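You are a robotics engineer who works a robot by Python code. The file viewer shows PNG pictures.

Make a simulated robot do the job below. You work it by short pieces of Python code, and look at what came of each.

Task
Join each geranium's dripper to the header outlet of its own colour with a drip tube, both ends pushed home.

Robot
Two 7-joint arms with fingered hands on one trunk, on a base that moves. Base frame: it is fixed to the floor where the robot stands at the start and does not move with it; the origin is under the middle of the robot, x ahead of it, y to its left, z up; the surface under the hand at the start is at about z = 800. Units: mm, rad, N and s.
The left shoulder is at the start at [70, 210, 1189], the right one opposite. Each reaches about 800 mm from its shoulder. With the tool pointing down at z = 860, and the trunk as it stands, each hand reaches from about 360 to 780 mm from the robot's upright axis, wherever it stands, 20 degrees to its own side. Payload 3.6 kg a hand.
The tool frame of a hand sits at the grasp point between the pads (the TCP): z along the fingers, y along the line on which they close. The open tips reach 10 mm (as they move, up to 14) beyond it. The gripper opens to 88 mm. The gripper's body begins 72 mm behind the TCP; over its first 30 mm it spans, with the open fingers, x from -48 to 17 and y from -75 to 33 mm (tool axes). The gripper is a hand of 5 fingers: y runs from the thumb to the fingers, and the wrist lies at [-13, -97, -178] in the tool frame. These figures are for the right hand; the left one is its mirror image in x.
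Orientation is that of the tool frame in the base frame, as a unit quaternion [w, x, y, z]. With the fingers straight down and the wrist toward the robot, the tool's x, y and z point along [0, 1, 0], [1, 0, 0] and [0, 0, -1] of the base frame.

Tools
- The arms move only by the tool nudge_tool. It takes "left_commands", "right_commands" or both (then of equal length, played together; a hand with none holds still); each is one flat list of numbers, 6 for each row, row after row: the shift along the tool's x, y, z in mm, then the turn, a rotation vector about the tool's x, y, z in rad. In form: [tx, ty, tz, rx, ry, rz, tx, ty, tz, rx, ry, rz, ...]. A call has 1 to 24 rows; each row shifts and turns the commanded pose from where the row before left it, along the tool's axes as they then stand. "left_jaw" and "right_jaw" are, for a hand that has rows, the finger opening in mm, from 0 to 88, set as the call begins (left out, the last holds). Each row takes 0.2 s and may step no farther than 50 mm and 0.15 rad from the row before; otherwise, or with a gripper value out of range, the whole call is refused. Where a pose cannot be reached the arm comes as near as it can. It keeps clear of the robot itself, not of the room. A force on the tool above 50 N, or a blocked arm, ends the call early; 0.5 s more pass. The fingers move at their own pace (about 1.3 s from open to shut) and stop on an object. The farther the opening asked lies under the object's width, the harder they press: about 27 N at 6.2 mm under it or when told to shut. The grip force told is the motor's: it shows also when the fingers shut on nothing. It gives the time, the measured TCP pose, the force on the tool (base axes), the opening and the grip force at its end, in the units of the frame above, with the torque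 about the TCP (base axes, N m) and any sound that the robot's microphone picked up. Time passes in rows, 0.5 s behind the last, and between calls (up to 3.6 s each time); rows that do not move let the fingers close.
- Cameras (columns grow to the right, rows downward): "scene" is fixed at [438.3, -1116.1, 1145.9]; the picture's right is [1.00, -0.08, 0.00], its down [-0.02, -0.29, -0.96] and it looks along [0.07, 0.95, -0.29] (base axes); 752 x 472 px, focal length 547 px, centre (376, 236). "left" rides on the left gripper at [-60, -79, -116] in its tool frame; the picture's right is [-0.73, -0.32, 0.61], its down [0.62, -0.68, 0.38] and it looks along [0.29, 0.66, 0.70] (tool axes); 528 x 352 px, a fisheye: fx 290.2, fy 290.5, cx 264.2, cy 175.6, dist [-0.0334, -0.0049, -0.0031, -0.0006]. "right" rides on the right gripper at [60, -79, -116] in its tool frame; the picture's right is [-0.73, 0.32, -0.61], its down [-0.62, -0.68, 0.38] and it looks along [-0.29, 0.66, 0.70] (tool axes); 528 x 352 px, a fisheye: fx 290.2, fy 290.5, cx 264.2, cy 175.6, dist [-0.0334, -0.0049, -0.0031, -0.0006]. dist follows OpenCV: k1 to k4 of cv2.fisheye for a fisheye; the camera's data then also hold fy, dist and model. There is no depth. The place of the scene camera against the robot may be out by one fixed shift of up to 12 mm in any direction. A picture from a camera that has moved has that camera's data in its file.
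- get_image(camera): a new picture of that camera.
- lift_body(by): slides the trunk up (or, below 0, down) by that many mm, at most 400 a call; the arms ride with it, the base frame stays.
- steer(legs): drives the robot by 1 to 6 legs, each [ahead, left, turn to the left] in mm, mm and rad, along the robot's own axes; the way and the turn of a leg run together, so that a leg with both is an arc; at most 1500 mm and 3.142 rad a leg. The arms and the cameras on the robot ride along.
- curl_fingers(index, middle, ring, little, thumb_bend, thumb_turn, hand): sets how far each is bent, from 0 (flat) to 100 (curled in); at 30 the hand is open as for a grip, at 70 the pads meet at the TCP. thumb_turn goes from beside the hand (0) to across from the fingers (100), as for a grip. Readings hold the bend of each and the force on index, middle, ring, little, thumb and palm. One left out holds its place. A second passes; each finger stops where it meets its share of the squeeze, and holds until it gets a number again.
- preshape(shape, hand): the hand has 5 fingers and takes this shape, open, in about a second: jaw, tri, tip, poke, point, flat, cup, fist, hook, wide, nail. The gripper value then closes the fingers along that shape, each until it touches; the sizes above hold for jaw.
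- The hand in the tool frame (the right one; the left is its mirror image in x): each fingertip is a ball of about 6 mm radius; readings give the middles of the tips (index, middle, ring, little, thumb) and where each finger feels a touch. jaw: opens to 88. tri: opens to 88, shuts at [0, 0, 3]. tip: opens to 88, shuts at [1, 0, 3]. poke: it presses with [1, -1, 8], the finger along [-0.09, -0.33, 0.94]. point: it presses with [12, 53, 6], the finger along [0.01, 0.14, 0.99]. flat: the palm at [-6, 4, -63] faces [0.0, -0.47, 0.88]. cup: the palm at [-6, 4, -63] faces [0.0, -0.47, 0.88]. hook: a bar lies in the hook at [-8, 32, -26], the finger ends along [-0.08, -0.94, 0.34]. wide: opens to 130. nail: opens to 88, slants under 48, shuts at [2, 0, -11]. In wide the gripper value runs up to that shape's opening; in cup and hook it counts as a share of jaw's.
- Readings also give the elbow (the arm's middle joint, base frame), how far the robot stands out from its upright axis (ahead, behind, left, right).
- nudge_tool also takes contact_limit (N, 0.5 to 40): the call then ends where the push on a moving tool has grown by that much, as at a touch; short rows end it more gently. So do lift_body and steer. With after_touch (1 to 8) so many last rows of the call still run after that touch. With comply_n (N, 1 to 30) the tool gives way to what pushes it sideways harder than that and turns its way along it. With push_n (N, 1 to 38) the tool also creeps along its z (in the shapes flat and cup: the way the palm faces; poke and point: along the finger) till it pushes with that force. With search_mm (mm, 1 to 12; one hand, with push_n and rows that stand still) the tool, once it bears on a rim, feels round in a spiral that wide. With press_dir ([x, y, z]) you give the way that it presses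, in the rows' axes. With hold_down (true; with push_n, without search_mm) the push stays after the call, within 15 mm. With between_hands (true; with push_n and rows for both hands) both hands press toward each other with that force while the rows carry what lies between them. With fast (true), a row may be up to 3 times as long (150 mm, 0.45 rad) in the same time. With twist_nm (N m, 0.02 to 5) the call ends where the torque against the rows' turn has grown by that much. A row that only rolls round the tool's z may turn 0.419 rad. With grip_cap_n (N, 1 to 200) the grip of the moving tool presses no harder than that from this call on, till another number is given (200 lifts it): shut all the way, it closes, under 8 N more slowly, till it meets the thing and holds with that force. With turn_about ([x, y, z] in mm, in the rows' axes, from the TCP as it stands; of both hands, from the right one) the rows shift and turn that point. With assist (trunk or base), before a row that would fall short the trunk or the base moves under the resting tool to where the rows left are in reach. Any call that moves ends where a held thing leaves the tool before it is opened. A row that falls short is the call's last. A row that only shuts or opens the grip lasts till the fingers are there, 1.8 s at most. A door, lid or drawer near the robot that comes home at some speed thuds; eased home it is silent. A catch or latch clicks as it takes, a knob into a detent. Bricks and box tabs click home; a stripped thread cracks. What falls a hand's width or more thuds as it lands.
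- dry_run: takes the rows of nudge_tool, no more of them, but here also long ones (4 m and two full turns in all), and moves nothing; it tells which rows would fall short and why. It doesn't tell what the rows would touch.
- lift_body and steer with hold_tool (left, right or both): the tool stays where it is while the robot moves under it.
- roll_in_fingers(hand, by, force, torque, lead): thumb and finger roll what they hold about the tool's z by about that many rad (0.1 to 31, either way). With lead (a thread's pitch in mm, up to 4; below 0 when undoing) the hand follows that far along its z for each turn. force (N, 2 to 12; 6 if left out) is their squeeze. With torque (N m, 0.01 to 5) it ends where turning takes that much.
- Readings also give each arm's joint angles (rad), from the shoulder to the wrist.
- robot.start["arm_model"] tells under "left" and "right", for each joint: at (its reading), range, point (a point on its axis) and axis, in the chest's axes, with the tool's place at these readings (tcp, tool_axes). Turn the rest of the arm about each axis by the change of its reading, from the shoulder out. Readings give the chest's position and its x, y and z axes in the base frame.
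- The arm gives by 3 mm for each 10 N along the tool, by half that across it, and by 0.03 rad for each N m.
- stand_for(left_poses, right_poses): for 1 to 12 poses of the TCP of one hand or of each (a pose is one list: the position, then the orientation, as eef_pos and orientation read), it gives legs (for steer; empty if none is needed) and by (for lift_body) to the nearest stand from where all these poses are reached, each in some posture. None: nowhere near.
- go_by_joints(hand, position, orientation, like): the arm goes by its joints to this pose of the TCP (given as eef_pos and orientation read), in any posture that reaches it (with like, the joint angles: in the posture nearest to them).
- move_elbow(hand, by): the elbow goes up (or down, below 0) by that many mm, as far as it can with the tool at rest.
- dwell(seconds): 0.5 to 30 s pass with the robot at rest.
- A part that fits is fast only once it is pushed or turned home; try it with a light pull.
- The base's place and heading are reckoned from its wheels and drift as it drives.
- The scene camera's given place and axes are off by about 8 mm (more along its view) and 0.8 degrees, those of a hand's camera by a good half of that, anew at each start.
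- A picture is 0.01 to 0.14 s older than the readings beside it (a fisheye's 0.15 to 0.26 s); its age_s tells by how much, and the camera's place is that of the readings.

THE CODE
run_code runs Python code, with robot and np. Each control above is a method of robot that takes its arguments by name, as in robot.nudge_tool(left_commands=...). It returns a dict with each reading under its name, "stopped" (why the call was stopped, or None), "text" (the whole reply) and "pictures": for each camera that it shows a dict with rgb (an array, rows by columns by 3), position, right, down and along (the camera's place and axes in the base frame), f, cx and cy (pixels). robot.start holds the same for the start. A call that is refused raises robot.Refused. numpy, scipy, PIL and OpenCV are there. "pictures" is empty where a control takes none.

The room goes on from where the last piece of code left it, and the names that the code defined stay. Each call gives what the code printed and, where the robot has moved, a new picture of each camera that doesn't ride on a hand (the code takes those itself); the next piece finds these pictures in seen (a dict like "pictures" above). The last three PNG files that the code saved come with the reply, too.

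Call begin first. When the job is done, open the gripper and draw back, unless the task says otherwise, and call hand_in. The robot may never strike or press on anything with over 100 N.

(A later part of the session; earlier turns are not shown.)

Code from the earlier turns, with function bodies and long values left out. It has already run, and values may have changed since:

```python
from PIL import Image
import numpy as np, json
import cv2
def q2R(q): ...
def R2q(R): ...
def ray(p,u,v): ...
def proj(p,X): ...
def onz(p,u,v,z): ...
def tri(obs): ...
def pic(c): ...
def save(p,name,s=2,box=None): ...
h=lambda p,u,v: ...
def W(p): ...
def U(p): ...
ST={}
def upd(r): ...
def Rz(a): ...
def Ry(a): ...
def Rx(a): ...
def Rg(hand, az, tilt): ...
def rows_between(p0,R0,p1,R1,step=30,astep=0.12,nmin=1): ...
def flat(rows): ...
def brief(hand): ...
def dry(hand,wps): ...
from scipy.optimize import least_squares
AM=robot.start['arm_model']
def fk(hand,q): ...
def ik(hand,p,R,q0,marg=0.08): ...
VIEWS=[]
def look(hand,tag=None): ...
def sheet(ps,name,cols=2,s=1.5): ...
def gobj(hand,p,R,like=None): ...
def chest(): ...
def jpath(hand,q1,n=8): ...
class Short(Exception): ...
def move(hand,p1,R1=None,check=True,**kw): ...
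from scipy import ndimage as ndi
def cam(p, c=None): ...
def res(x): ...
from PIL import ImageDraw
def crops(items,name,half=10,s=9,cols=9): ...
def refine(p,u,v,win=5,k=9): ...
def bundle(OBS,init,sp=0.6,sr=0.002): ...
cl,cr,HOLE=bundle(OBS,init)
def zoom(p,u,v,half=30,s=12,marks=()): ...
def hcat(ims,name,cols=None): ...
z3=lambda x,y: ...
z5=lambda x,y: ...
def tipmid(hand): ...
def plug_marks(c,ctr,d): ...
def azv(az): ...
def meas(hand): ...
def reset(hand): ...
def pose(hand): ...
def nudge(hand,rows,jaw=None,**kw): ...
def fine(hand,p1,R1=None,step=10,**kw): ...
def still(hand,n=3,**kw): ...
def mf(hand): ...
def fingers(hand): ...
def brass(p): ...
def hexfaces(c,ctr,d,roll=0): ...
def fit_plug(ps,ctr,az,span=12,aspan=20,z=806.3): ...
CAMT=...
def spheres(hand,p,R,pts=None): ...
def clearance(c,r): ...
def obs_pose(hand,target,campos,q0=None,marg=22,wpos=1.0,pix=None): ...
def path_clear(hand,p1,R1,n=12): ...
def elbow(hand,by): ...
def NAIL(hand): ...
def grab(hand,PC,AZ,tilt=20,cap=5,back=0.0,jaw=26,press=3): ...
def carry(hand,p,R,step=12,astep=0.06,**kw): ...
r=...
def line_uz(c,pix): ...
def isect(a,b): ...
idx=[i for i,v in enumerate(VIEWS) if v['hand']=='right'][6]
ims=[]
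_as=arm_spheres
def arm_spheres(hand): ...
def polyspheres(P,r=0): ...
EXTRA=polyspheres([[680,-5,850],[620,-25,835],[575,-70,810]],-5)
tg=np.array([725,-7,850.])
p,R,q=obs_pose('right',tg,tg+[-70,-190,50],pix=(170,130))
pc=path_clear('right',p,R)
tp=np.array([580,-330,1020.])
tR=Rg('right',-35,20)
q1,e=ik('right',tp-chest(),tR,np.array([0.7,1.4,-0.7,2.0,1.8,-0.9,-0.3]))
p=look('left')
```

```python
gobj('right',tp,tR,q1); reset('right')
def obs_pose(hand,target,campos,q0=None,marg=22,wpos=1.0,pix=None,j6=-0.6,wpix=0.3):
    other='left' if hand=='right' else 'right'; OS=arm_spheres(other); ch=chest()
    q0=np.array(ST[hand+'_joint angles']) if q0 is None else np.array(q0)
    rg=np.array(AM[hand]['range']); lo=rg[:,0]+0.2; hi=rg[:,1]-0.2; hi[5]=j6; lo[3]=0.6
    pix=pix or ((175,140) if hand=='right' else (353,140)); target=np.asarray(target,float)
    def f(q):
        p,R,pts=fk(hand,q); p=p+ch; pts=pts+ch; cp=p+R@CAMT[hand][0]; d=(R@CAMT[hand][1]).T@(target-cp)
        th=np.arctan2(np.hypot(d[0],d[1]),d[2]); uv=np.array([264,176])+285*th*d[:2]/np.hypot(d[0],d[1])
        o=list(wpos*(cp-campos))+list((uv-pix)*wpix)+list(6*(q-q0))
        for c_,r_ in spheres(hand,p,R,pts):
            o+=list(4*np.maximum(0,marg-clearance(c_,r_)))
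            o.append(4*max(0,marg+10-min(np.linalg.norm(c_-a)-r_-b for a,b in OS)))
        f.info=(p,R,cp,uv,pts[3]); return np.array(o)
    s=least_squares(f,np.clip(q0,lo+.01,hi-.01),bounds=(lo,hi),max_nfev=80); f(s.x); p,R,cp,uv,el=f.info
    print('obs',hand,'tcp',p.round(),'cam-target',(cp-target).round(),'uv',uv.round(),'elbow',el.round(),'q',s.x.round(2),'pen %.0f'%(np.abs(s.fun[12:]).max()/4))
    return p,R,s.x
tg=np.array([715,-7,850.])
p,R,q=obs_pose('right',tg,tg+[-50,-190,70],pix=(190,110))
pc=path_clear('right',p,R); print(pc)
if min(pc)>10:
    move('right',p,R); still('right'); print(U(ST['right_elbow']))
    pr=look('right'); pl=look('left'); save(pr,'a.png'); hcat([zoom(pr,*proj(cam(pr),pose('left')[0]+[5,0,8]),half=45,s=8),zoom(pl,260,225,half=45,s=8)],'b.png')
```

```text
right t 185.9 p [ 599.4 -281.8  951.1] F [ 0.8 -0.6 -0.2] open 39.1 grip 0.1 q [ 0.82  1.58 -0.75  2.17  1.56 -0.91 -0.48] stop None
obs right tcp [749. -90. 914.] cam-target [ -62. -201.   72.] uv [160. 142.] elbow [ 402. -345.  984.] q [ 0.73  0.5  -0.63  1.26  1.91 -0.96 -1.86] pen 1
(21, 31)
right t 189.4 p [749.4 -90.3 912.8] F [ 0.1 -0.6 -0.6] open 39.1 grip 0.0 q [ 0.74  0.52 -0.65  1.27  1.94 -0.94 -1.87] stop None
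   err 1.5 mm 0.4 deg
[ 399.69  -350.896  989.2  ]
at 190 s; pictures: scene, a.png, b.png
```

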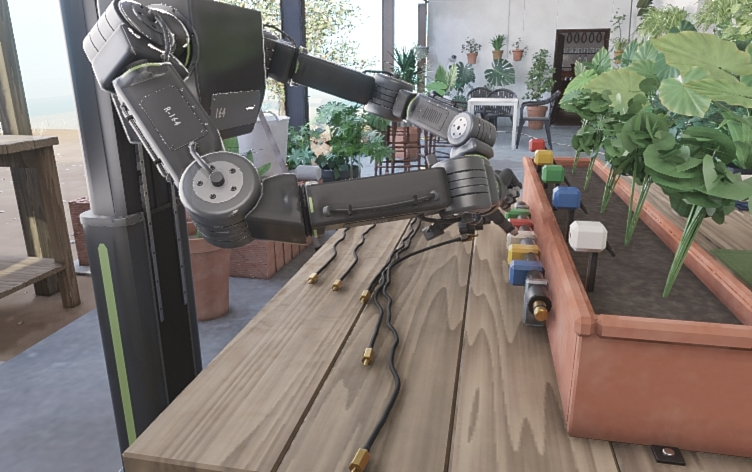

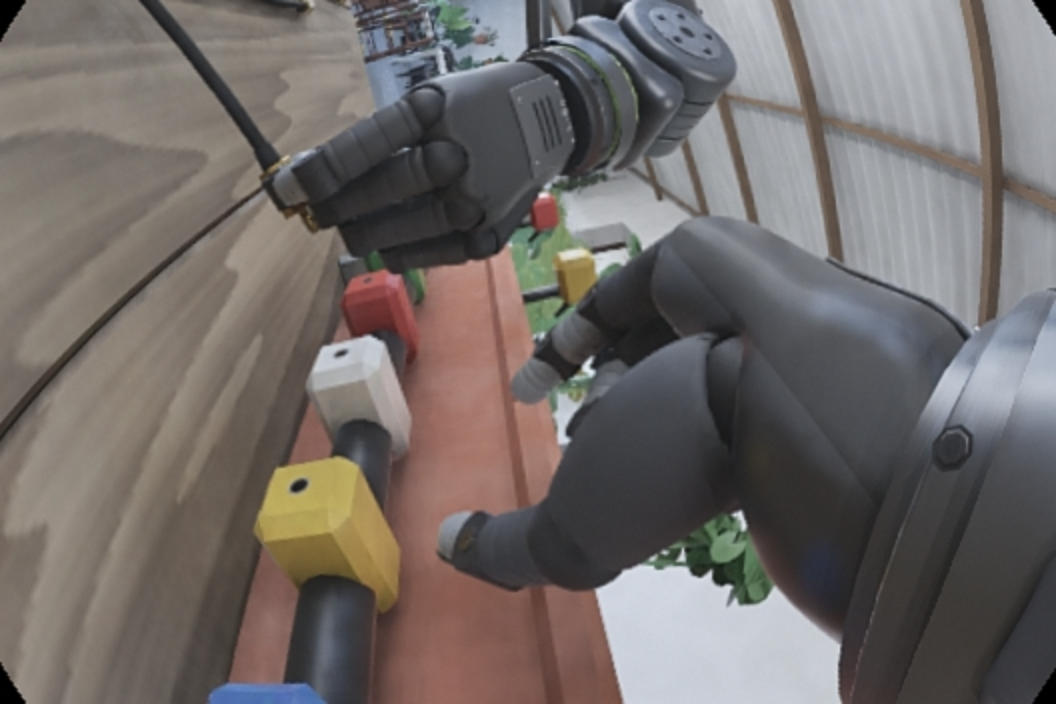

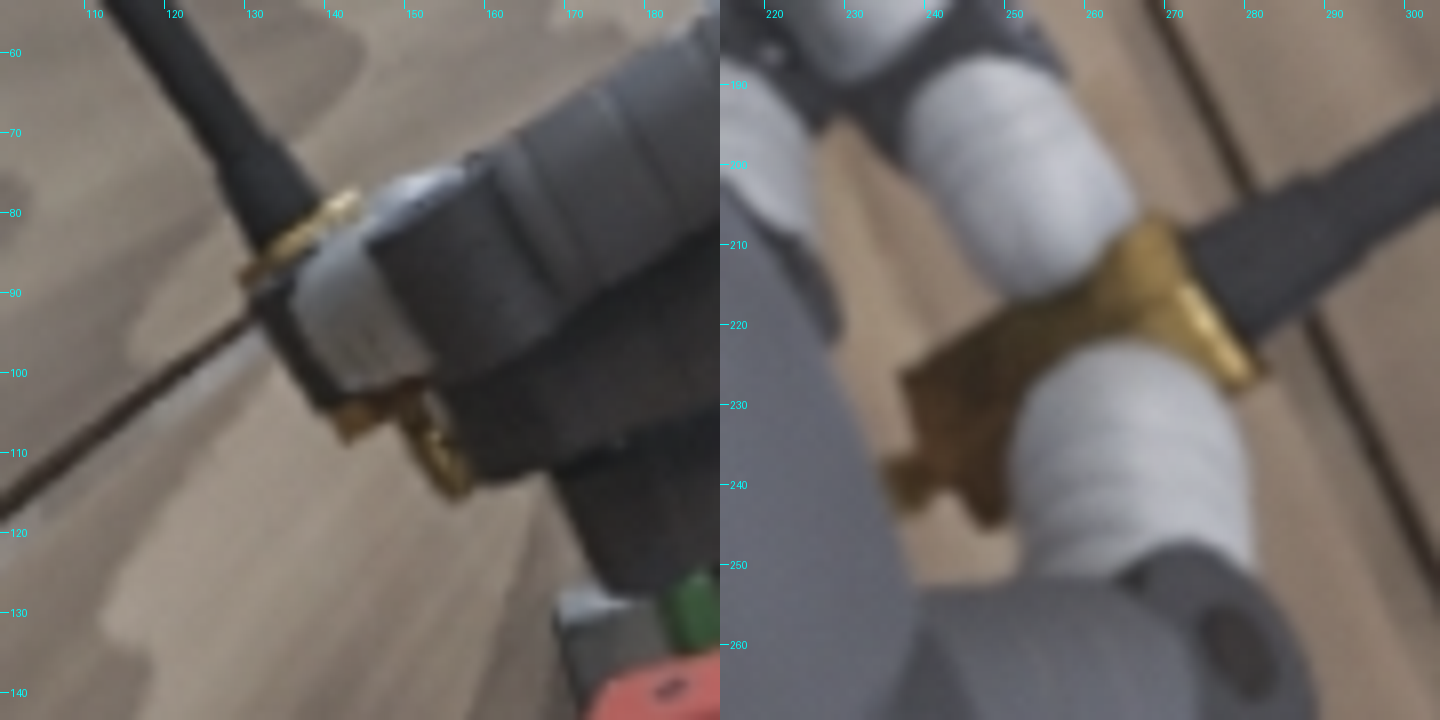

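```python
cr_,cl_=cam(pr),cam(pl)
A,e1=tri([(cr_,157,114.3),(cl_,235,241)]);B,e2=tri([(cr_,130.5,73.5),(cl_,290.5,208)]);C,e3=tri([(cr_,137,83.5),(cl_,274,217.5)])
print(A,e1,B,e2,C,e3); d=(A-B)/np.linalg.norm(A-B); print(np.linalg.norm(A-B),np.linalg.norm(A-C),d,'yaw',np.degrees(np.arctan2(d[1],d[0])),'pitch',np.degrees(np.arcsin(d[2])))
P,R=pose('left'); print(R.T@(A-P),R.T@(A-21.5*d-P),R.T@d)
hcat([zoom(pr,145,95,half=45,s=8,marks=plug_marks(cr_,A-21.5*d,d)+[proj(cr_,B)]),zoom(pl,260,225,half=45,s=8,marks=plug_marks(cl_,A-21.5*d,d)+[proj(cl_,B)])],'b.png')
print(proj(cr_,HOLE['hW']),refine(pr,170,176),proj(cr_,HOLE['hY']),refine(pr,149,243))
```

```text
[697.935  -3.038 855.737] [2.546 2.546] [663.076  -2.253 845.963] [0.424 0.424] [672.144  -2.399 848.812] [0.37 0.37]
36.212297125116706 26.7127885342967 [ 0.963 -0.022  0.27 ] yaw -1.289873349932219 pitch 15.65828084609689
[18.337 -2.1   -9.583] [-2.77  -2.595 -5.521] [ 0.982  0.023 -0.189]
[168.016 176.632] (np.float64(170.0324114088159), np.float64(176.2856525496975)) [146.361 242.463] (np.float64(148.99013481914508), np.float64(242.47623601665265))
at 190 s; pictures: b.png
```

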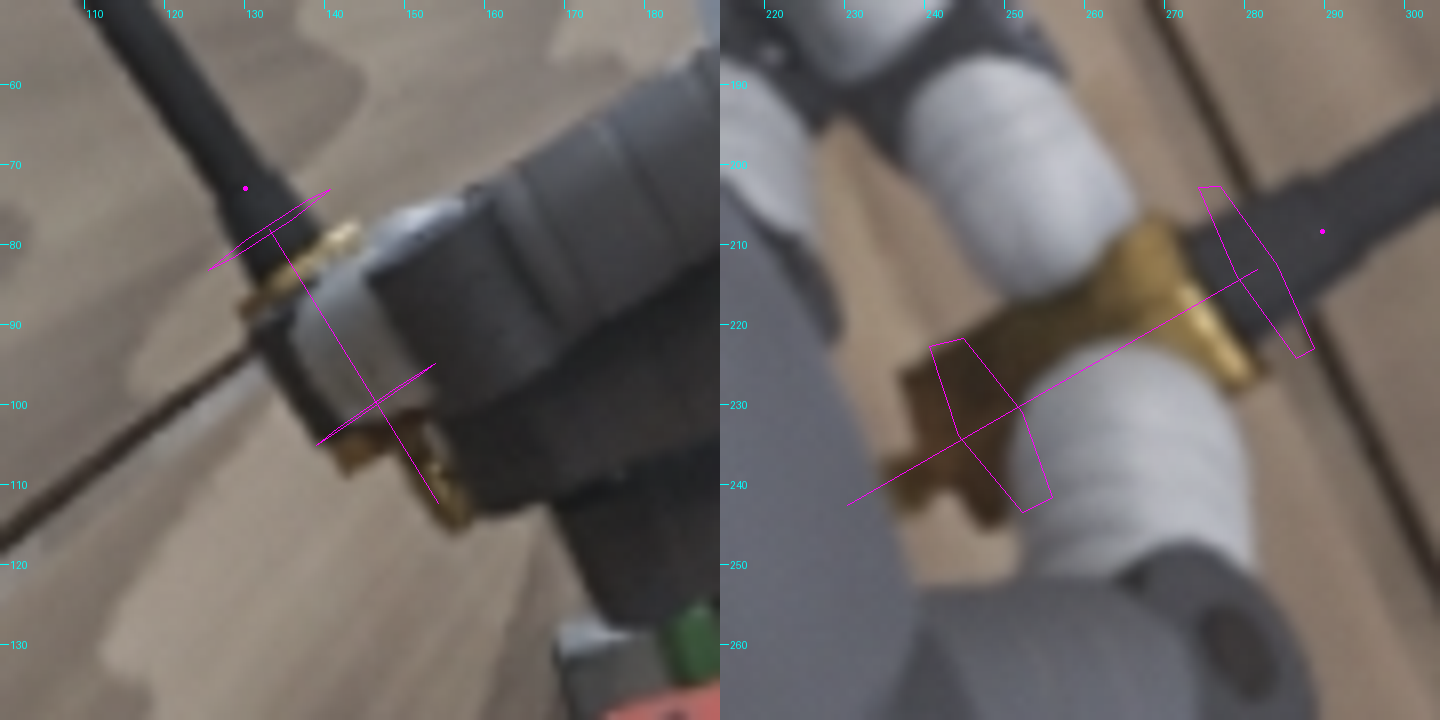

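```python
print(proj(cl_,HOLE['hW']))
PV={'left':R.T@(C+10*d-P)}; print(PV)
Rn=Rg('left',1.5,12)
EXTRA=polyspheres([[730,-5,850],[660,-25,835],[610,-70,810]],-5)+spheres('left',np.array([742,-8,843]),Rn)
tg=np.array([742,-7,850.])
p,R2,q=obs_pose('right',tg,tg+[-60,-200,40],pix=(190,110))
pc=path_clear('right',p,R2); print(pc)
move('right',p,R2)
ctr=HOLE['hW']+[0,0,1.2]-[8,0,0]-21.5*np.array([0.97,0,0.24])
carry('left',ctr-Rn@PV['left'],Rn); still('left',6)
pr=look('right'); pl=look('left'); save(pr,'a.png'); hcat([zoom(pr,*proj(cam(pr),ctr+[15,0,0]),half=45,s=8),zoom(pl,245,235,half=45,s=8)],'b.png')
```

```text
[185.39  282.238]
{'left': array([ 1.877, -2.546, -6.716])}
obs right tcp [745. -95. 954.] cam-target [ -64. -209.   40.] uv [148.  83.] elbow [ 351. -305.  923.] q [ 0.44  0.33 -0.23  1.43  1.87 -1.   -2.8 ] pen 0
(20, 16)
right t 192.1 p [744.9 -94.6 955.3] F [-0.8  0.4  0.3] open 39.1 grip 0.0 q [ 0.48  0.42 -0.36  1.44  2.   -0.89 -2.84] stop None
   err 1.4 mm 0.3 deg
left t 193.6 p [721.9  -9.2 838.2] F [-0.3  0.8 -0.6] open 4.3 grip 12.8 q [ 1.22  0.34 -1.49  1.16  1.65 -0.81 -0.96] stop None
   err 1.1 mm 0.3 deg
  tips [-2.7, 7.6, -9.7] [-2.6, -11.7, -10.8] ff [11.0, 0.0, 0.0, 0.0, 11.7, 0.0] open 4.3 grip 12.8
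at 195 s; pictures: scene, a.png, b.png
```

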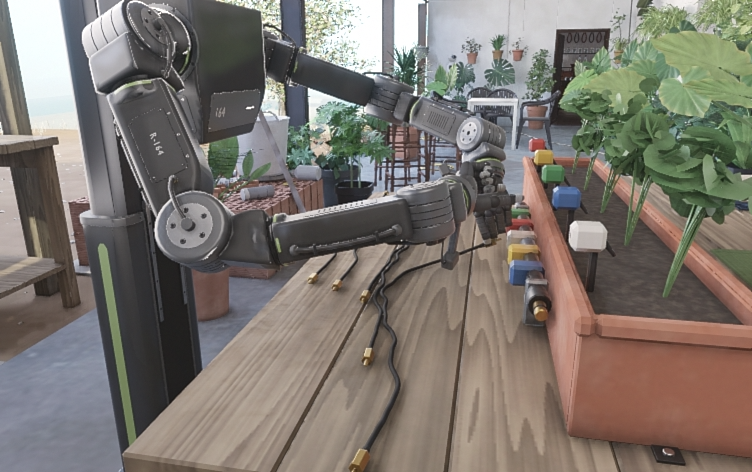

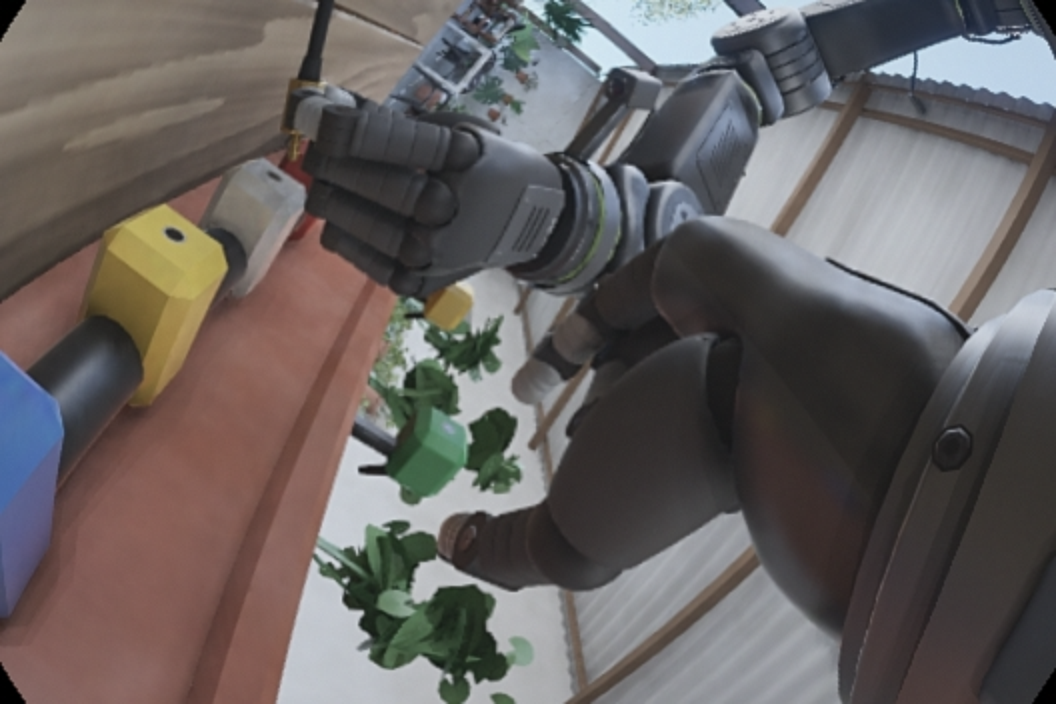

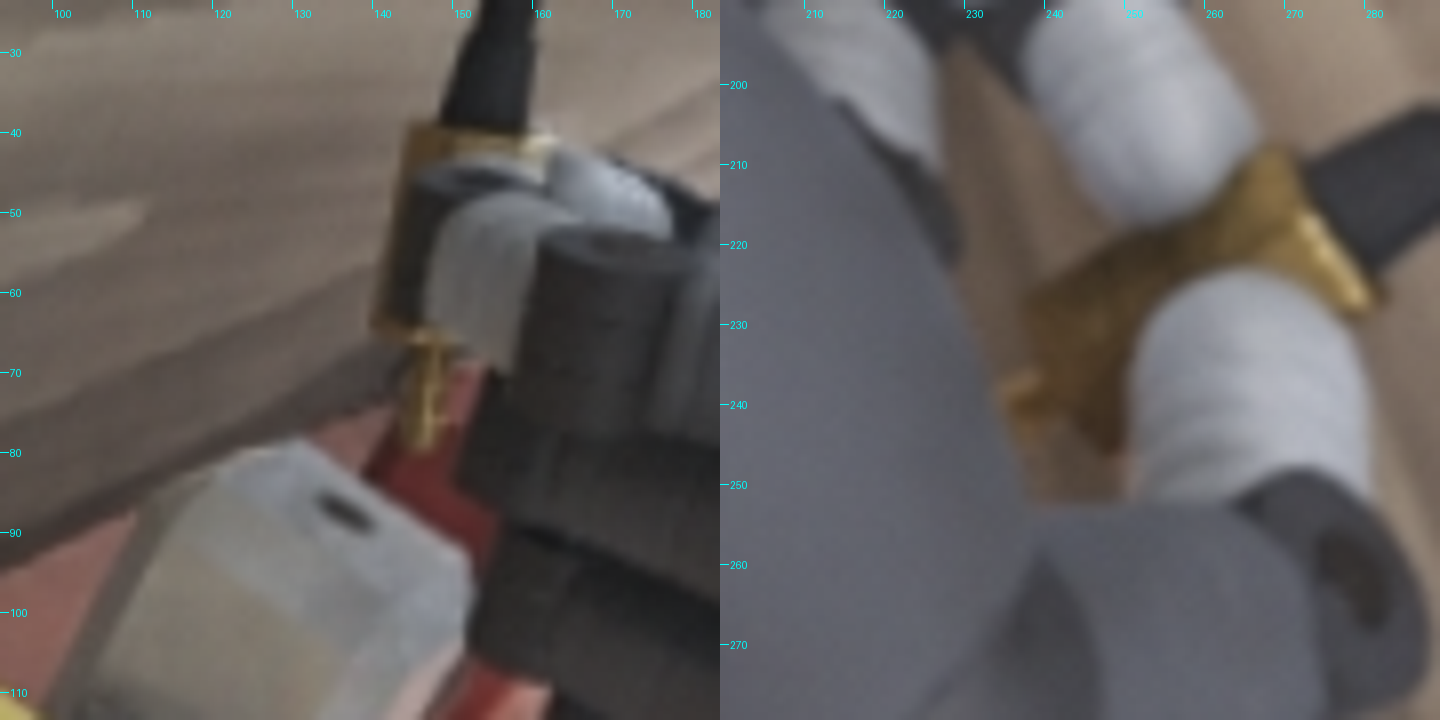

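```python
def on_v(c,u,v,vv):
    o,d=ray(c,u,v); return o+d*(vv-o[1])/d[1]
cr_,cl_=cam(pr),cam(pl)
C,e3=tri([(cr_,153.5,39.5),(cl_,274,218)]); print(C,e3)
hv=HOLE['hW'][1]
Hh=on_v(cr_,*refine(pr,136.5,87.3),hv); A=on_v(cr_,145.7,79.5,hv); Cc=on_v(cr_,153.5,39.5,hv)
print('hole',Hh,'tip',A,'rear',Cc,np.linalg.norm(A-Cc),'pitch',np.degrees(np.arctan2(*(A-Cc)[[2,0]])))
for name,(u,v) in dict(rear=(274,218),front=(243.5,234.5),barb=(236,240)).items():
    o,d=ray(cl_,u,v); X=Cc+(A-Cc)*dict(rear=0,front=20/31.5,barb=25/31.5)[name]; t=(X[2]-o[2])/d[2]; print(name,o+t*d,X)
```

```text
[712.183  -7.928 842.831] [0.052 0.052]
hole [749.81   -6.76  852.233] tip [740.456  -6.76  855.02 ] rear [712.342  -6.76  842.5  ] 30.775510974773177 pitch 24.00441332962199
rear [712.501  -8.214 842.5  ] [712.342  -6.76  842.5  ]
front [728.634  -8.171 850.449] [730.192  -6.76  850.449]
barb [733.131  -7.466 852.437] [734.654  -6.76  852.437]
at 195 s; pictures: none, as the robot has not moved
```

```python
P,R=pose('left'); A[1]=-7.8; Cc[1]=-8.1
At=R.T@(A-P); Ct=R.T@(Cc-P); print(At,Ct)
Rn=Rg('left',0,2)
goal=Hh+[-4,0,0]
fine('left',goal-Rn@At,Rn,step=3); still('left',6); brief('left'); fingers('left'); print(mf('left'))
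pr=look('right'); pl=look('left'); save(pr,'a.png'); hcat([zoom(pr,140,80,half=45,s=8),zoom(pl,245,235,half=45,s=8)],'b.png')
```

```text
[ 21.674  -0.995 -12.576] [-8.439 -1.332 -6.226]
left t 198.4 p [725.   -6.1 840.5] F [-1.2 -1.1  0.3] open 0.0 grip 23.7 q [ 1.22  0.23 -1.42  0.92  1.81 -1.01 -1.1 ] stop stopped in row 6 (left hand): the held thing left the tool; the commanded pose is now the measured one
  tips [-4.5, 1.6, -10.4] [-1.3, -6.2, -11.8] ff [0.0, 0.0, 0.5, 0.0, 0.1, 0.1] open 0.0 grip 23.7
[-0.17 -0.07  0.21]
at 198 s; pictures: scene, a.png, b.png
```

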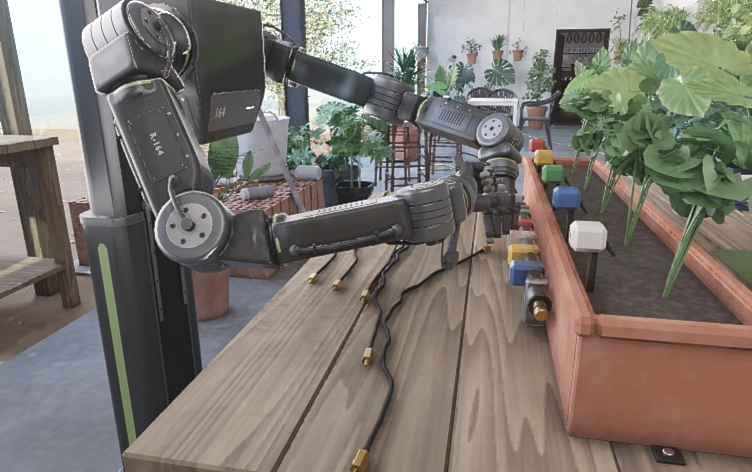

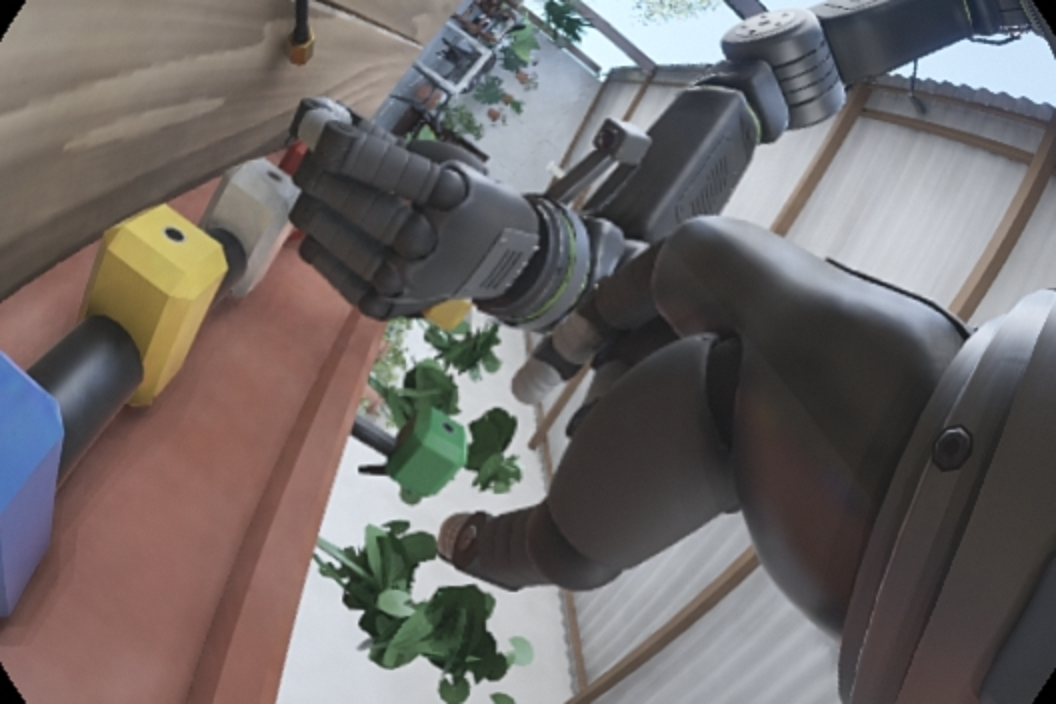

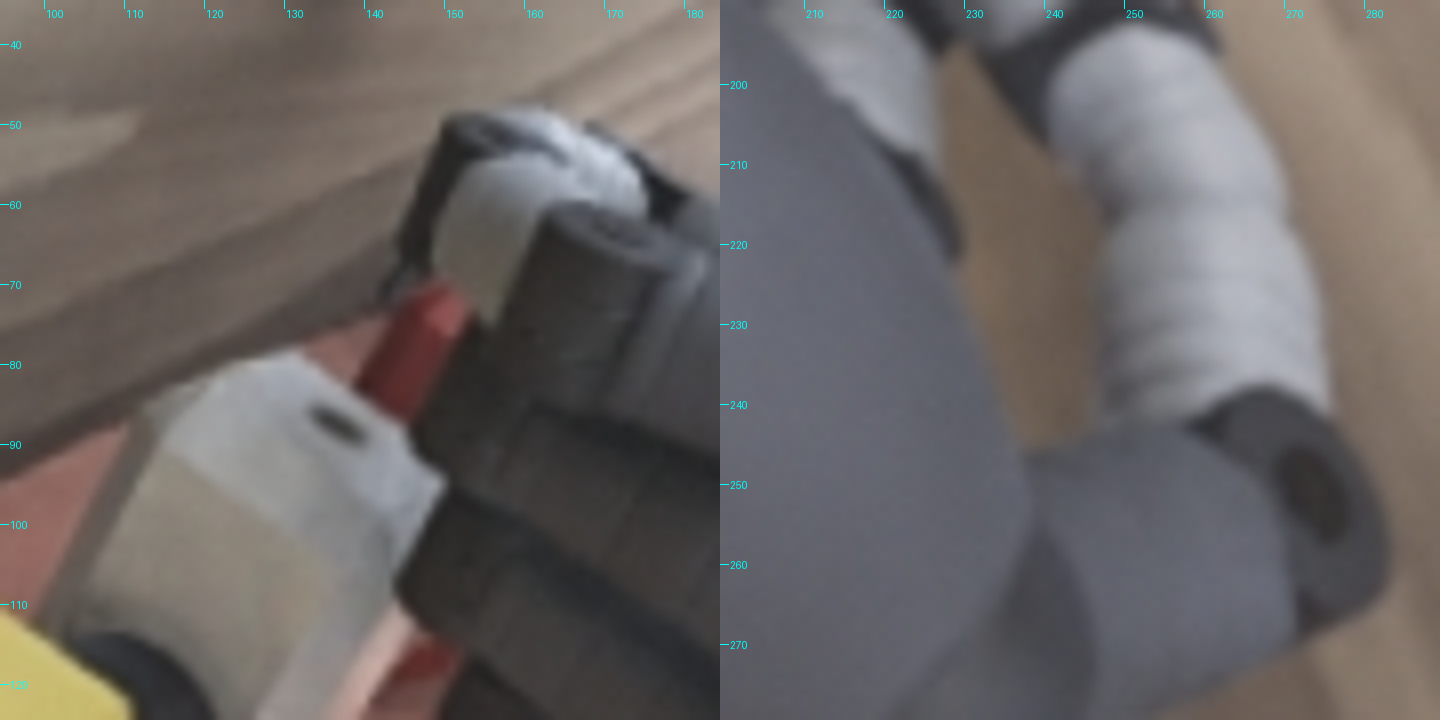

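```python
EXTRA=[]
fine('left',pose('left')[0]+[-30,0,15],grip_cap_n=200)
move('right',pose('right')[0]+[-60,-60,40])
move('right',[640,-230,980],Rg('right',-35,15))
move('left',[660,120,930],Rg('left',55,0),jaw=30); still('left')
pl=look('left'); pr=look('right'); sheet([pl,pr],'a.png',1,2)
```

```text
right t 201.2 p [ 685.5 -153.9  994.6] F [-0.5 -0.3  0.6] open 39.1 grip 0.1 q [ 0.29  0.62 -0.21  1.74  2.06 -0.9  -2.7 ] stop None
   err 1.2 mm 0.1 deg
right t 204.8 p [ 639.7 -232.   981.1] F [-0.5  0.3 -0.3] open 39.1 grip 0.0 q [ 0.75  1.   -0.61  2.03  1.19 -1.25 -0.28] stop None
   err 2.3 mm 0.0 deg
left t 207.2 p [659.  119.6 931.5] F [-0.1 -0.5 -1. ] open 30.1 grip 0.1 q [ 1.34  0.87 -1.5   1.92  1.07 -0.95  0.56] stop None
   err 1.8 mm 0.2 deg
at 208 s; pictures: scene, a.png
```

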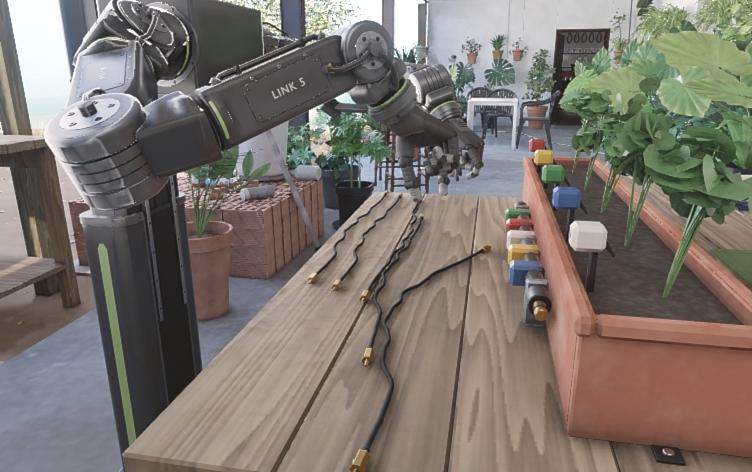

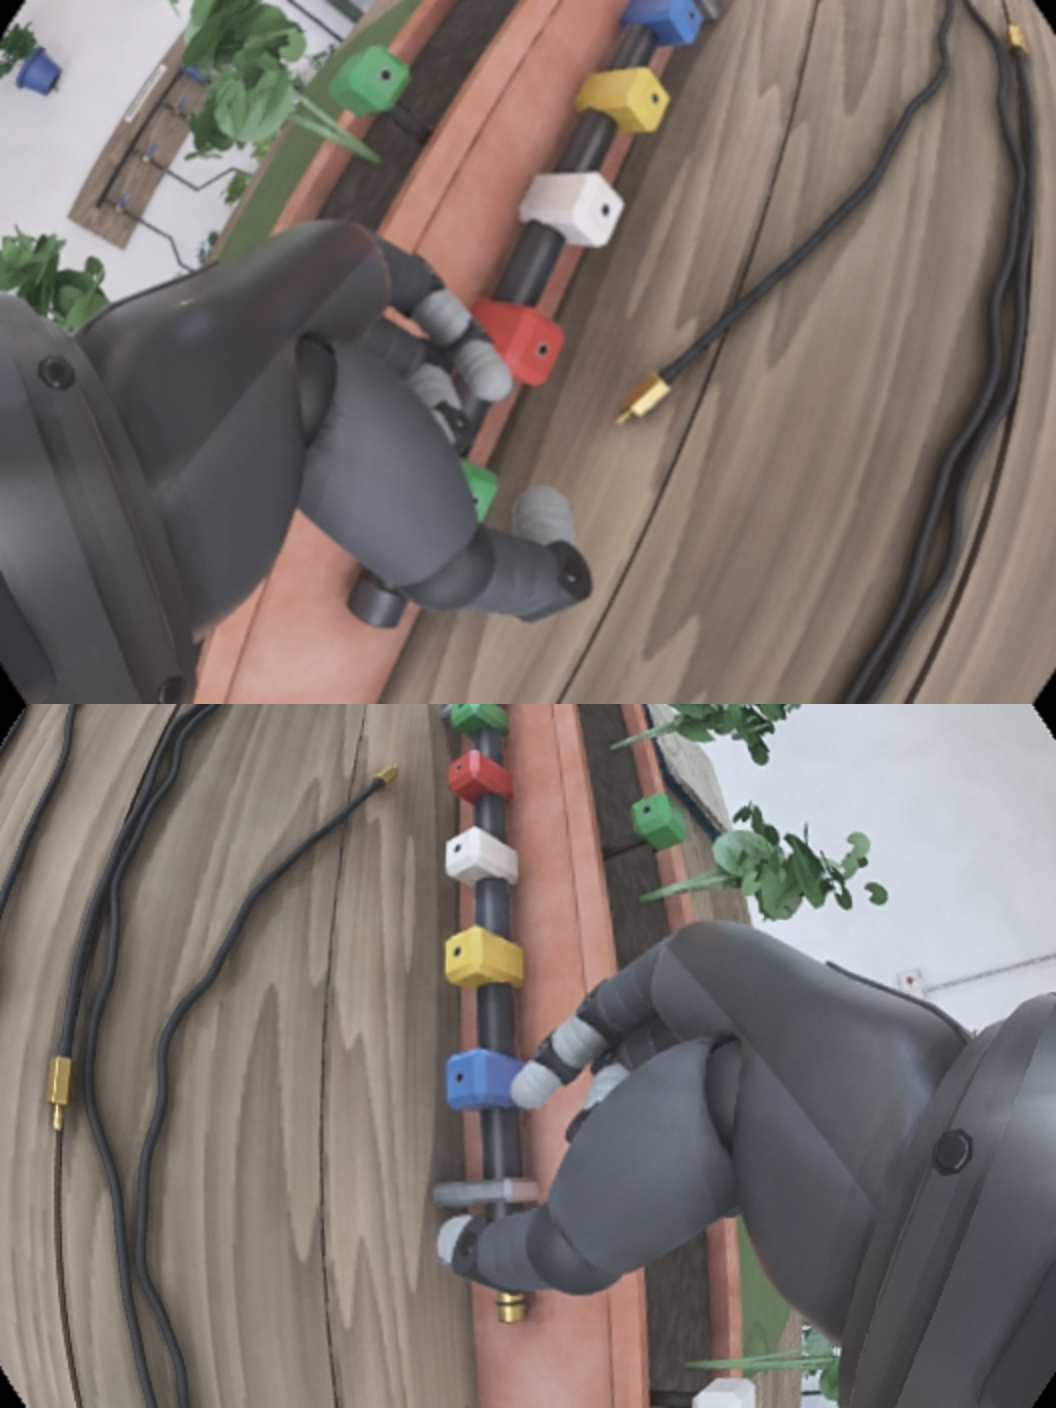

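```python
def ortho(p,u0,u1,v0,v1,z=804,s=2.0,grid=50):
    c=cam(p) if 'hand' in p else p
    us=np.arange(u1,u0,-1/s); vs=np.arange(v1,v0,-1/s); VV,UU=np.meshgrid(vs,us)
    X=np.stack([UU,VV,np.full_like(UU,z)],-1); px=proj(c,X.reshape(-1,3)).reshape(X.shape[:2]+(2,)).astype(np.float32)
    front=((X-c['position'])@c['along'])>0; px[~front]=-10
    im=Image.fromarray(cv2.remap(p['rgb'],px[...,0],px[...,1],cv2.INTER_CUBIC)); d=ImageDraw.Draw(im)
    for a in range(int(np.ceil(u0/grid))*grid,int(u1)+1,grid):
        for b in range(int(np.ceil(v0/grid))*grid,int(v1)+1,grid):
            x,y=(v1-b)*s,(u1-a)*s; d.line([(x-3,y),(x+3,y)],fill=(0,255,255)); d.line([(x,y-3),(x,y+3)],fill=(0,255,255))
        d.text((2,(u1-a)*s-11),'u%d'%a,fill=(0,255,255))
    for b in range(int(np.ceil(v0/grid))*grid,int(v1)+1,grid): d.text(((v1-b)*s+2,2),'%d'%b,fill=(0,255,255))
    return im
PC=onz(cam(pl),325,197,806.3); print(PC)
PC,AZ,ims=fit_plug([pl],PC,60)
o=ortho(pl,500,780,-250,150)
upd(robot.preshape(shape='tri',hand='left'))
R=Rg('left',AZ,0)
move('left',PC+[0,0,45],R,jaw=28); still('left',6)
p=look('left'); PC,AZ,ims2=fit_plug([p],PC,AZ,span=3); hcat(ims+ims2,'a.png'); o.save('b.png'); print(ST['left_fingertips'])
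```

```text
[710.074  70.143 806.3  ]
plug [713.   70.1 806.3] az 59.9 score 163
left t 210.1 p [712.8  70.6 851. ] F [-3.2 -0.6  3.4] open 23.9 grip 0.0 q [ 1.24  0.6  -1.56  1.57  0.92 -0.84  0.64] stop None
   err 0.6 mm 0.1 deg
plug [714.5  67.7 806.3] az 59.6 score 345
[[-6.7, 19.8, 2.9], [6.7, 17.9, 2.8], [21.0, -6.0, -47.3], [28.7, -6.9, -52.2], [-0.5, -21.3, 3.2]]
at 212 s; pictures: scene, a.png, b.png
```

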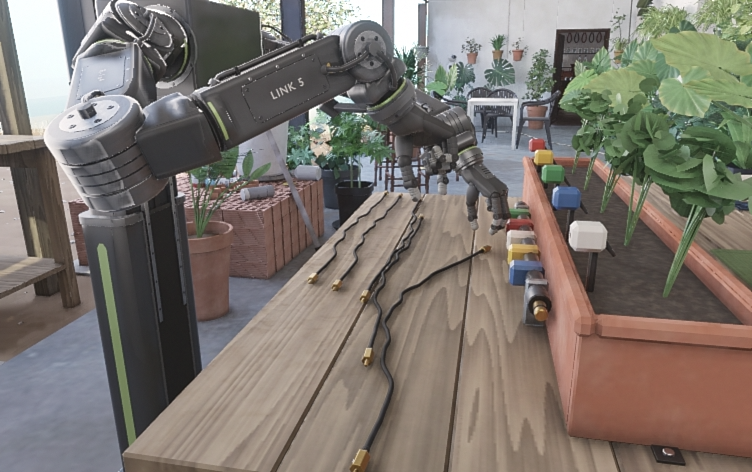

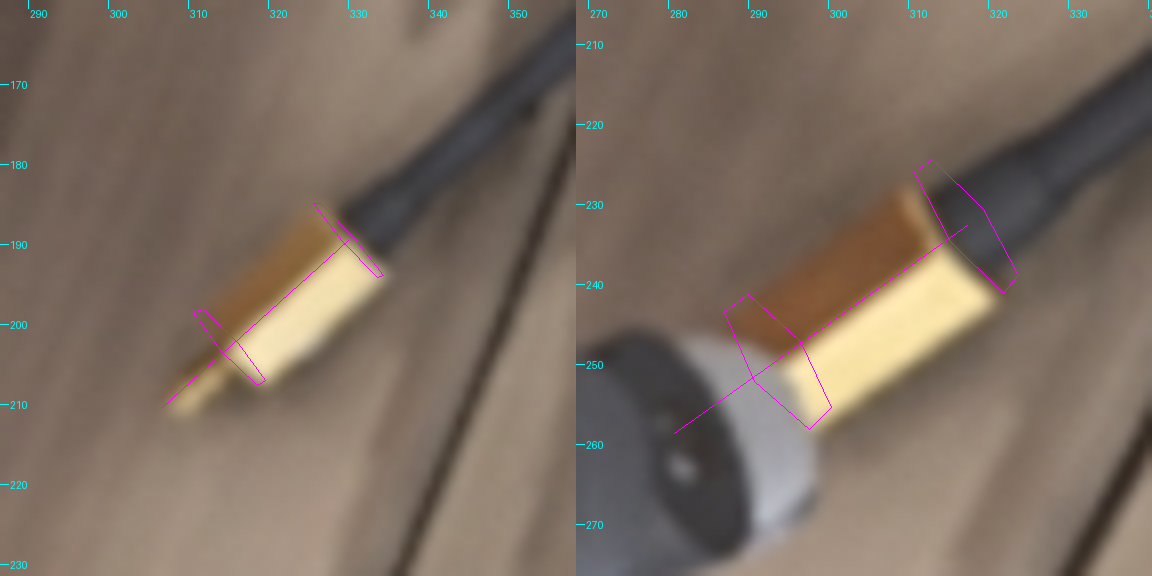

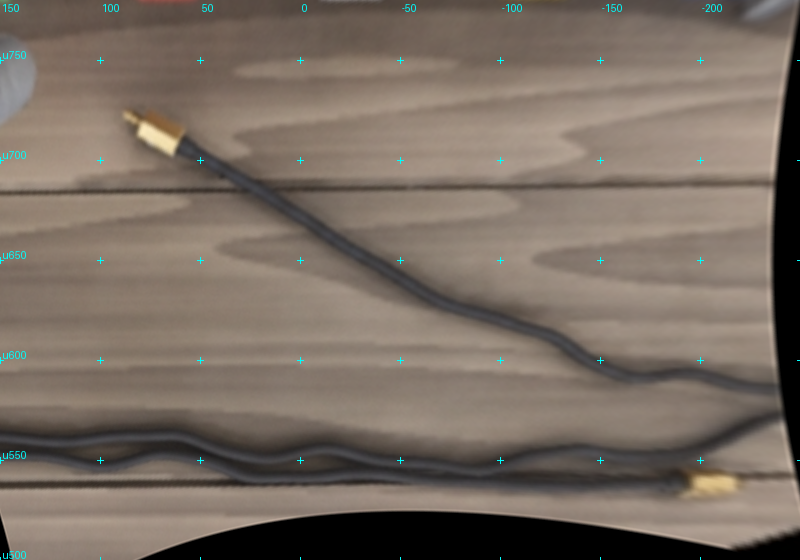

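```python
fine('left',pose('left')[0]+[-20,0,5]); move('left',[620,230,930],Rg('left',80,0))
def Rgive(hand,az,tilt=0):
    # index side toward the plug, which points along az; tilt>0 leans the hand away from the plug
    return Rg(hand,az+180,-tilt)
upd(robot.preshape(shape='nail',hand='right'))
for az,tl in ((60,0),(70,0),(80,0),(70,15)):
    R=Rgive('right',az,tl); print(az,tl,dry('right',[([650,-43,880],R),([650,-43,800],R)]).split('\n')[0]); print(ik('right',np.array([650,-43,800])-chest(),R,np.array(ST['right_joint angles'])))
print(Rgive('right',90,15))
```

```text
left t 215.3 p [620.8 231.2 931.8] F [ 0.6 -0.3 -0.4] open 26.6 grip 0.1 q [ 1.26  1.19 -1.44  2.15  0.88 -1.07  0.94] stop None
   err 2.3 mm 0.1 deg
60 0 every row is in reach
(array([ 0.171, -0.321, -0.312,  1.623, -0.711, -1.334,  0.778]), np.float64(20.566625586885504))
70 0 every row is in reach
(array([ 1.385,  0.296, -1.992,  1.642,  0.691, -1.334,  2.014]), np.float64(0.049172810728843504))
80 0 every row is in reach
(array([ 1.201,  0.404, -1.756,  1.684,  0.517, -1.334,  1.716]), np.float64(0.053954267346435256))
70 15 every row is in reach
(array([ 0.845,  0.486, -1.354,  1.76 ,  0.261, -1.334,  1.741]), np.float64(0.07568534486543314))
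[[ 0.     1.     0.   ]
 [ 0.966 -0.     0.259]
 [ 0.259  0.    -0.966]]
at 216 s; pictures: scene
```

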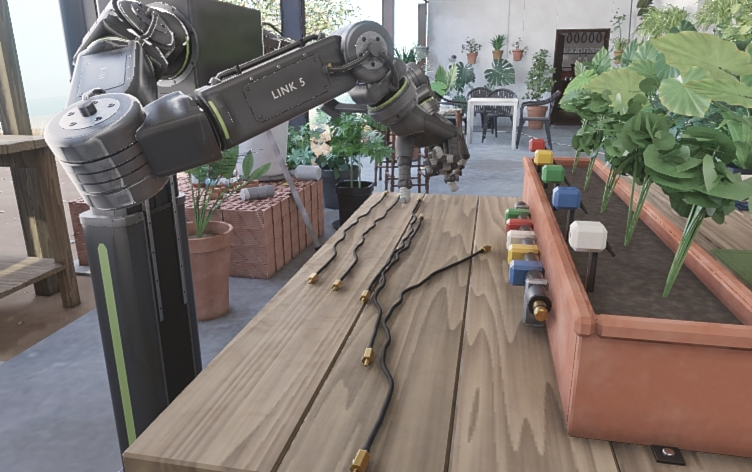

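```python
def tube_fit(p,guess,az,z=803.5,half=18,wid=12):
    # dark ridge near guess, returns point on the centre line and its heading
    c=cam(p); d=azv(az); n=np.array([-d[1],d[0],0]); g=p['rgb'].astype(np.float32).sum(2)/3; out=[]
    for s in np.arange(-half,half+.1,3):
        t=np.arange(-wid,wid+.01,0.25); X=np.array([guess[0],guess[1],z])+s*d+t[:,None]*n
        px=proj(c,X); pr_=ndi.map_coordinates(g,[px[:,1],px[:,0]],order=1)
        sm=ndi.uniform_filter1d(np.maximum(pr_,np.percentile(pr_,20)),25); out.append((s,t[np.where(sm<=sm.min()+0.3)[0]].mean()))
    out=np.array(out); k,b=np.polyfit(out[:,0],out[:,1],1)
    P=np.array([guess[0],guess[1],z])+b*n; a=az+np.degrees(np.arctan(k)); print('tube',P.round(1),'az %.1f'%a,'rms %.2f'%np.std(out[:,1]-k*out[:,0])); return P,a
TP=np.array([657,-28,803.5]); R=Rgive('right',70,0)
move('right',TP+[0,0,110],R,jaw=22); move('right',TP+[0,0,45],R); still('right',4)
p=look('right'); save(p,'a.png'); TP,TA=tube_fit(p,TP+8*azv(60),60,half=12); ortho(p,600,760,-100,120,z=803.5,s=3,grid=20).save('b.png'); fingers('right')
```

```text
right t 219.2 p [657.8 -26.6 914.1] F [-0.6 -0.2 -0.9] open 21.3 grip 0.0 q [ 1.68  0.29 -1.95  1.77  0.97 -1.42  1.97] stop None
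   err 1.7 mm 0.3 deg
right t 221.0 p [656.8 -27.4 849.2] F [ 0.5 -0.1  0. ] open 21.3 grip 0.1 q [ 1.64  0.21 -2.13  1.7   0.92 -1.27  2.1 ] stop None
   err 1.0 mm 0.2 deg
tube [660.7 -20.9 803.5] az 58.6 rms 0.11
  tips [1.0, 17.6, -9.3] [2.2, -17.5, -11.5] ff [0.0, 0.0, 0.0, 0.0, 0.0, 0.1] open 21.3 grip 0.0
at 222 s; pictures: scene, a.png, b.png
```

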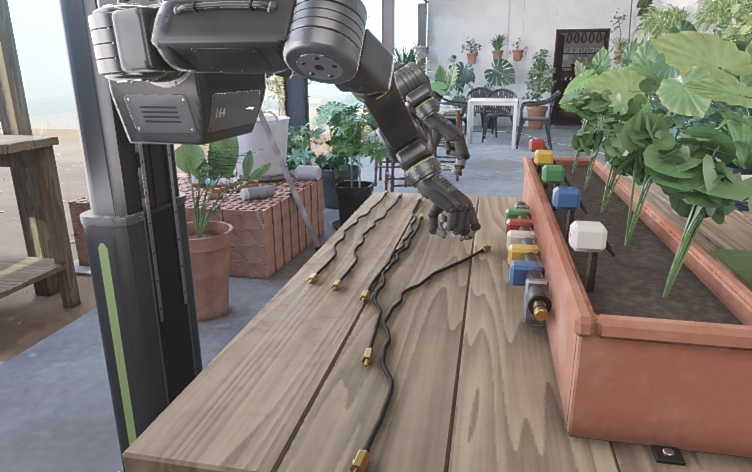

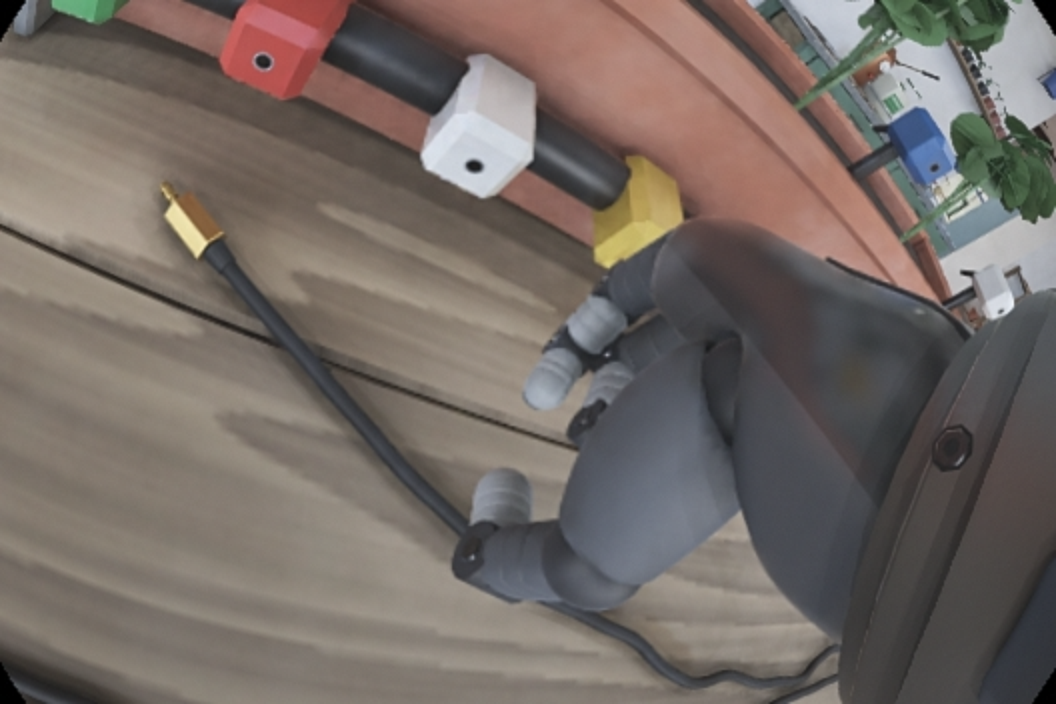

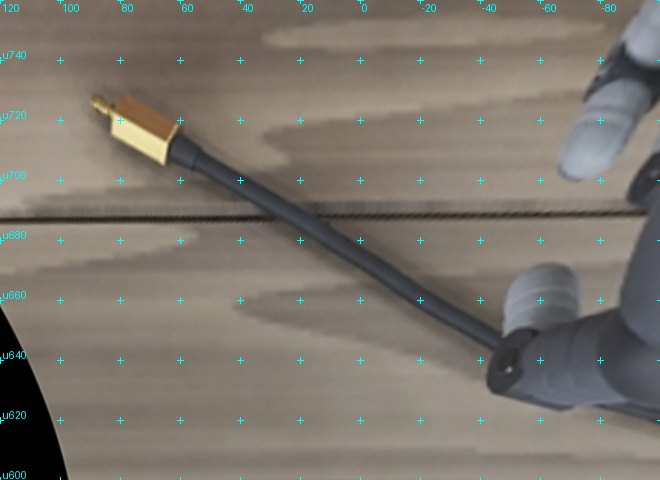

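```python
def pinch(hand,P,R,cap=5,jaw=22,press=3):
    G=np.array([P[0],P[1],806.3])-R@NAIL(hand)
    fine(hand,G+[0,0,18],R,jaw=jaw)
    fine(hand,G+[0,0,6],R)
    r=nudge(hand,rows_between(*pose(hand),G+[0,0,-5],R,step=1),contact_limit=2.0); print('touch',(pose(hand)[0]-G).round(1),bool(r['stopped']))
    r=still(hand,14,jaw=0,grip_cap_n=cap,push_n=press,press_dir=[float(x) for x in R.T@[0,0,-1]])
    print('shut',(pose(hand)[0]-G).round(1),r['stopped'],mf(hand)); fingers(hand); print('  ',r.get(hand+'_touch'))
    return r
pinch('right',TP-10*azv(TA),Rgive('right',65,0))
p1=look('right')
r=fine('right',pose('right')[0]+[0,0,24],step=8); brief('right'); fingers('right'); print(r.get('right_touch'))
p2=look('right'); save(p2,'a.png')
hcat([zoom(p,268,225,half=45,s=8) for p in (p1,p2)],'b.png')
```

```text
touch [ 1.  -0.8 -2.9] True
shut [ 1.3 -0.5 -2.9] None [-0.11  0.16  2.6 ]
  tips [3.8, 4.8, -10.7] [2.1, -9.8, -11.0] ff [2.6, 0.0, 0.1, 0.1, 0.1, 0.0] open 1.1 grip 5.2
   [[6.0, 3.6, -4.4], None, None, None, None]
right t 231.6 p [656.3 -31.6 818.6] F [ 0.3  0.3 -0.5] open 0.2 grip 4.7 q [ 1.55  0.18 -2.14  1.62  0.88 -1.3   2.18] stop None
  tips [3.0, 5.5, -10.4] [2.1, -9.8, -11.0] ff [0.1, 0.0, 0.0, 0.0, 0.0, 0.0] open 0.2 grip 4.7
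None
at 232 s; pictures: scene, a.png, b.png
```

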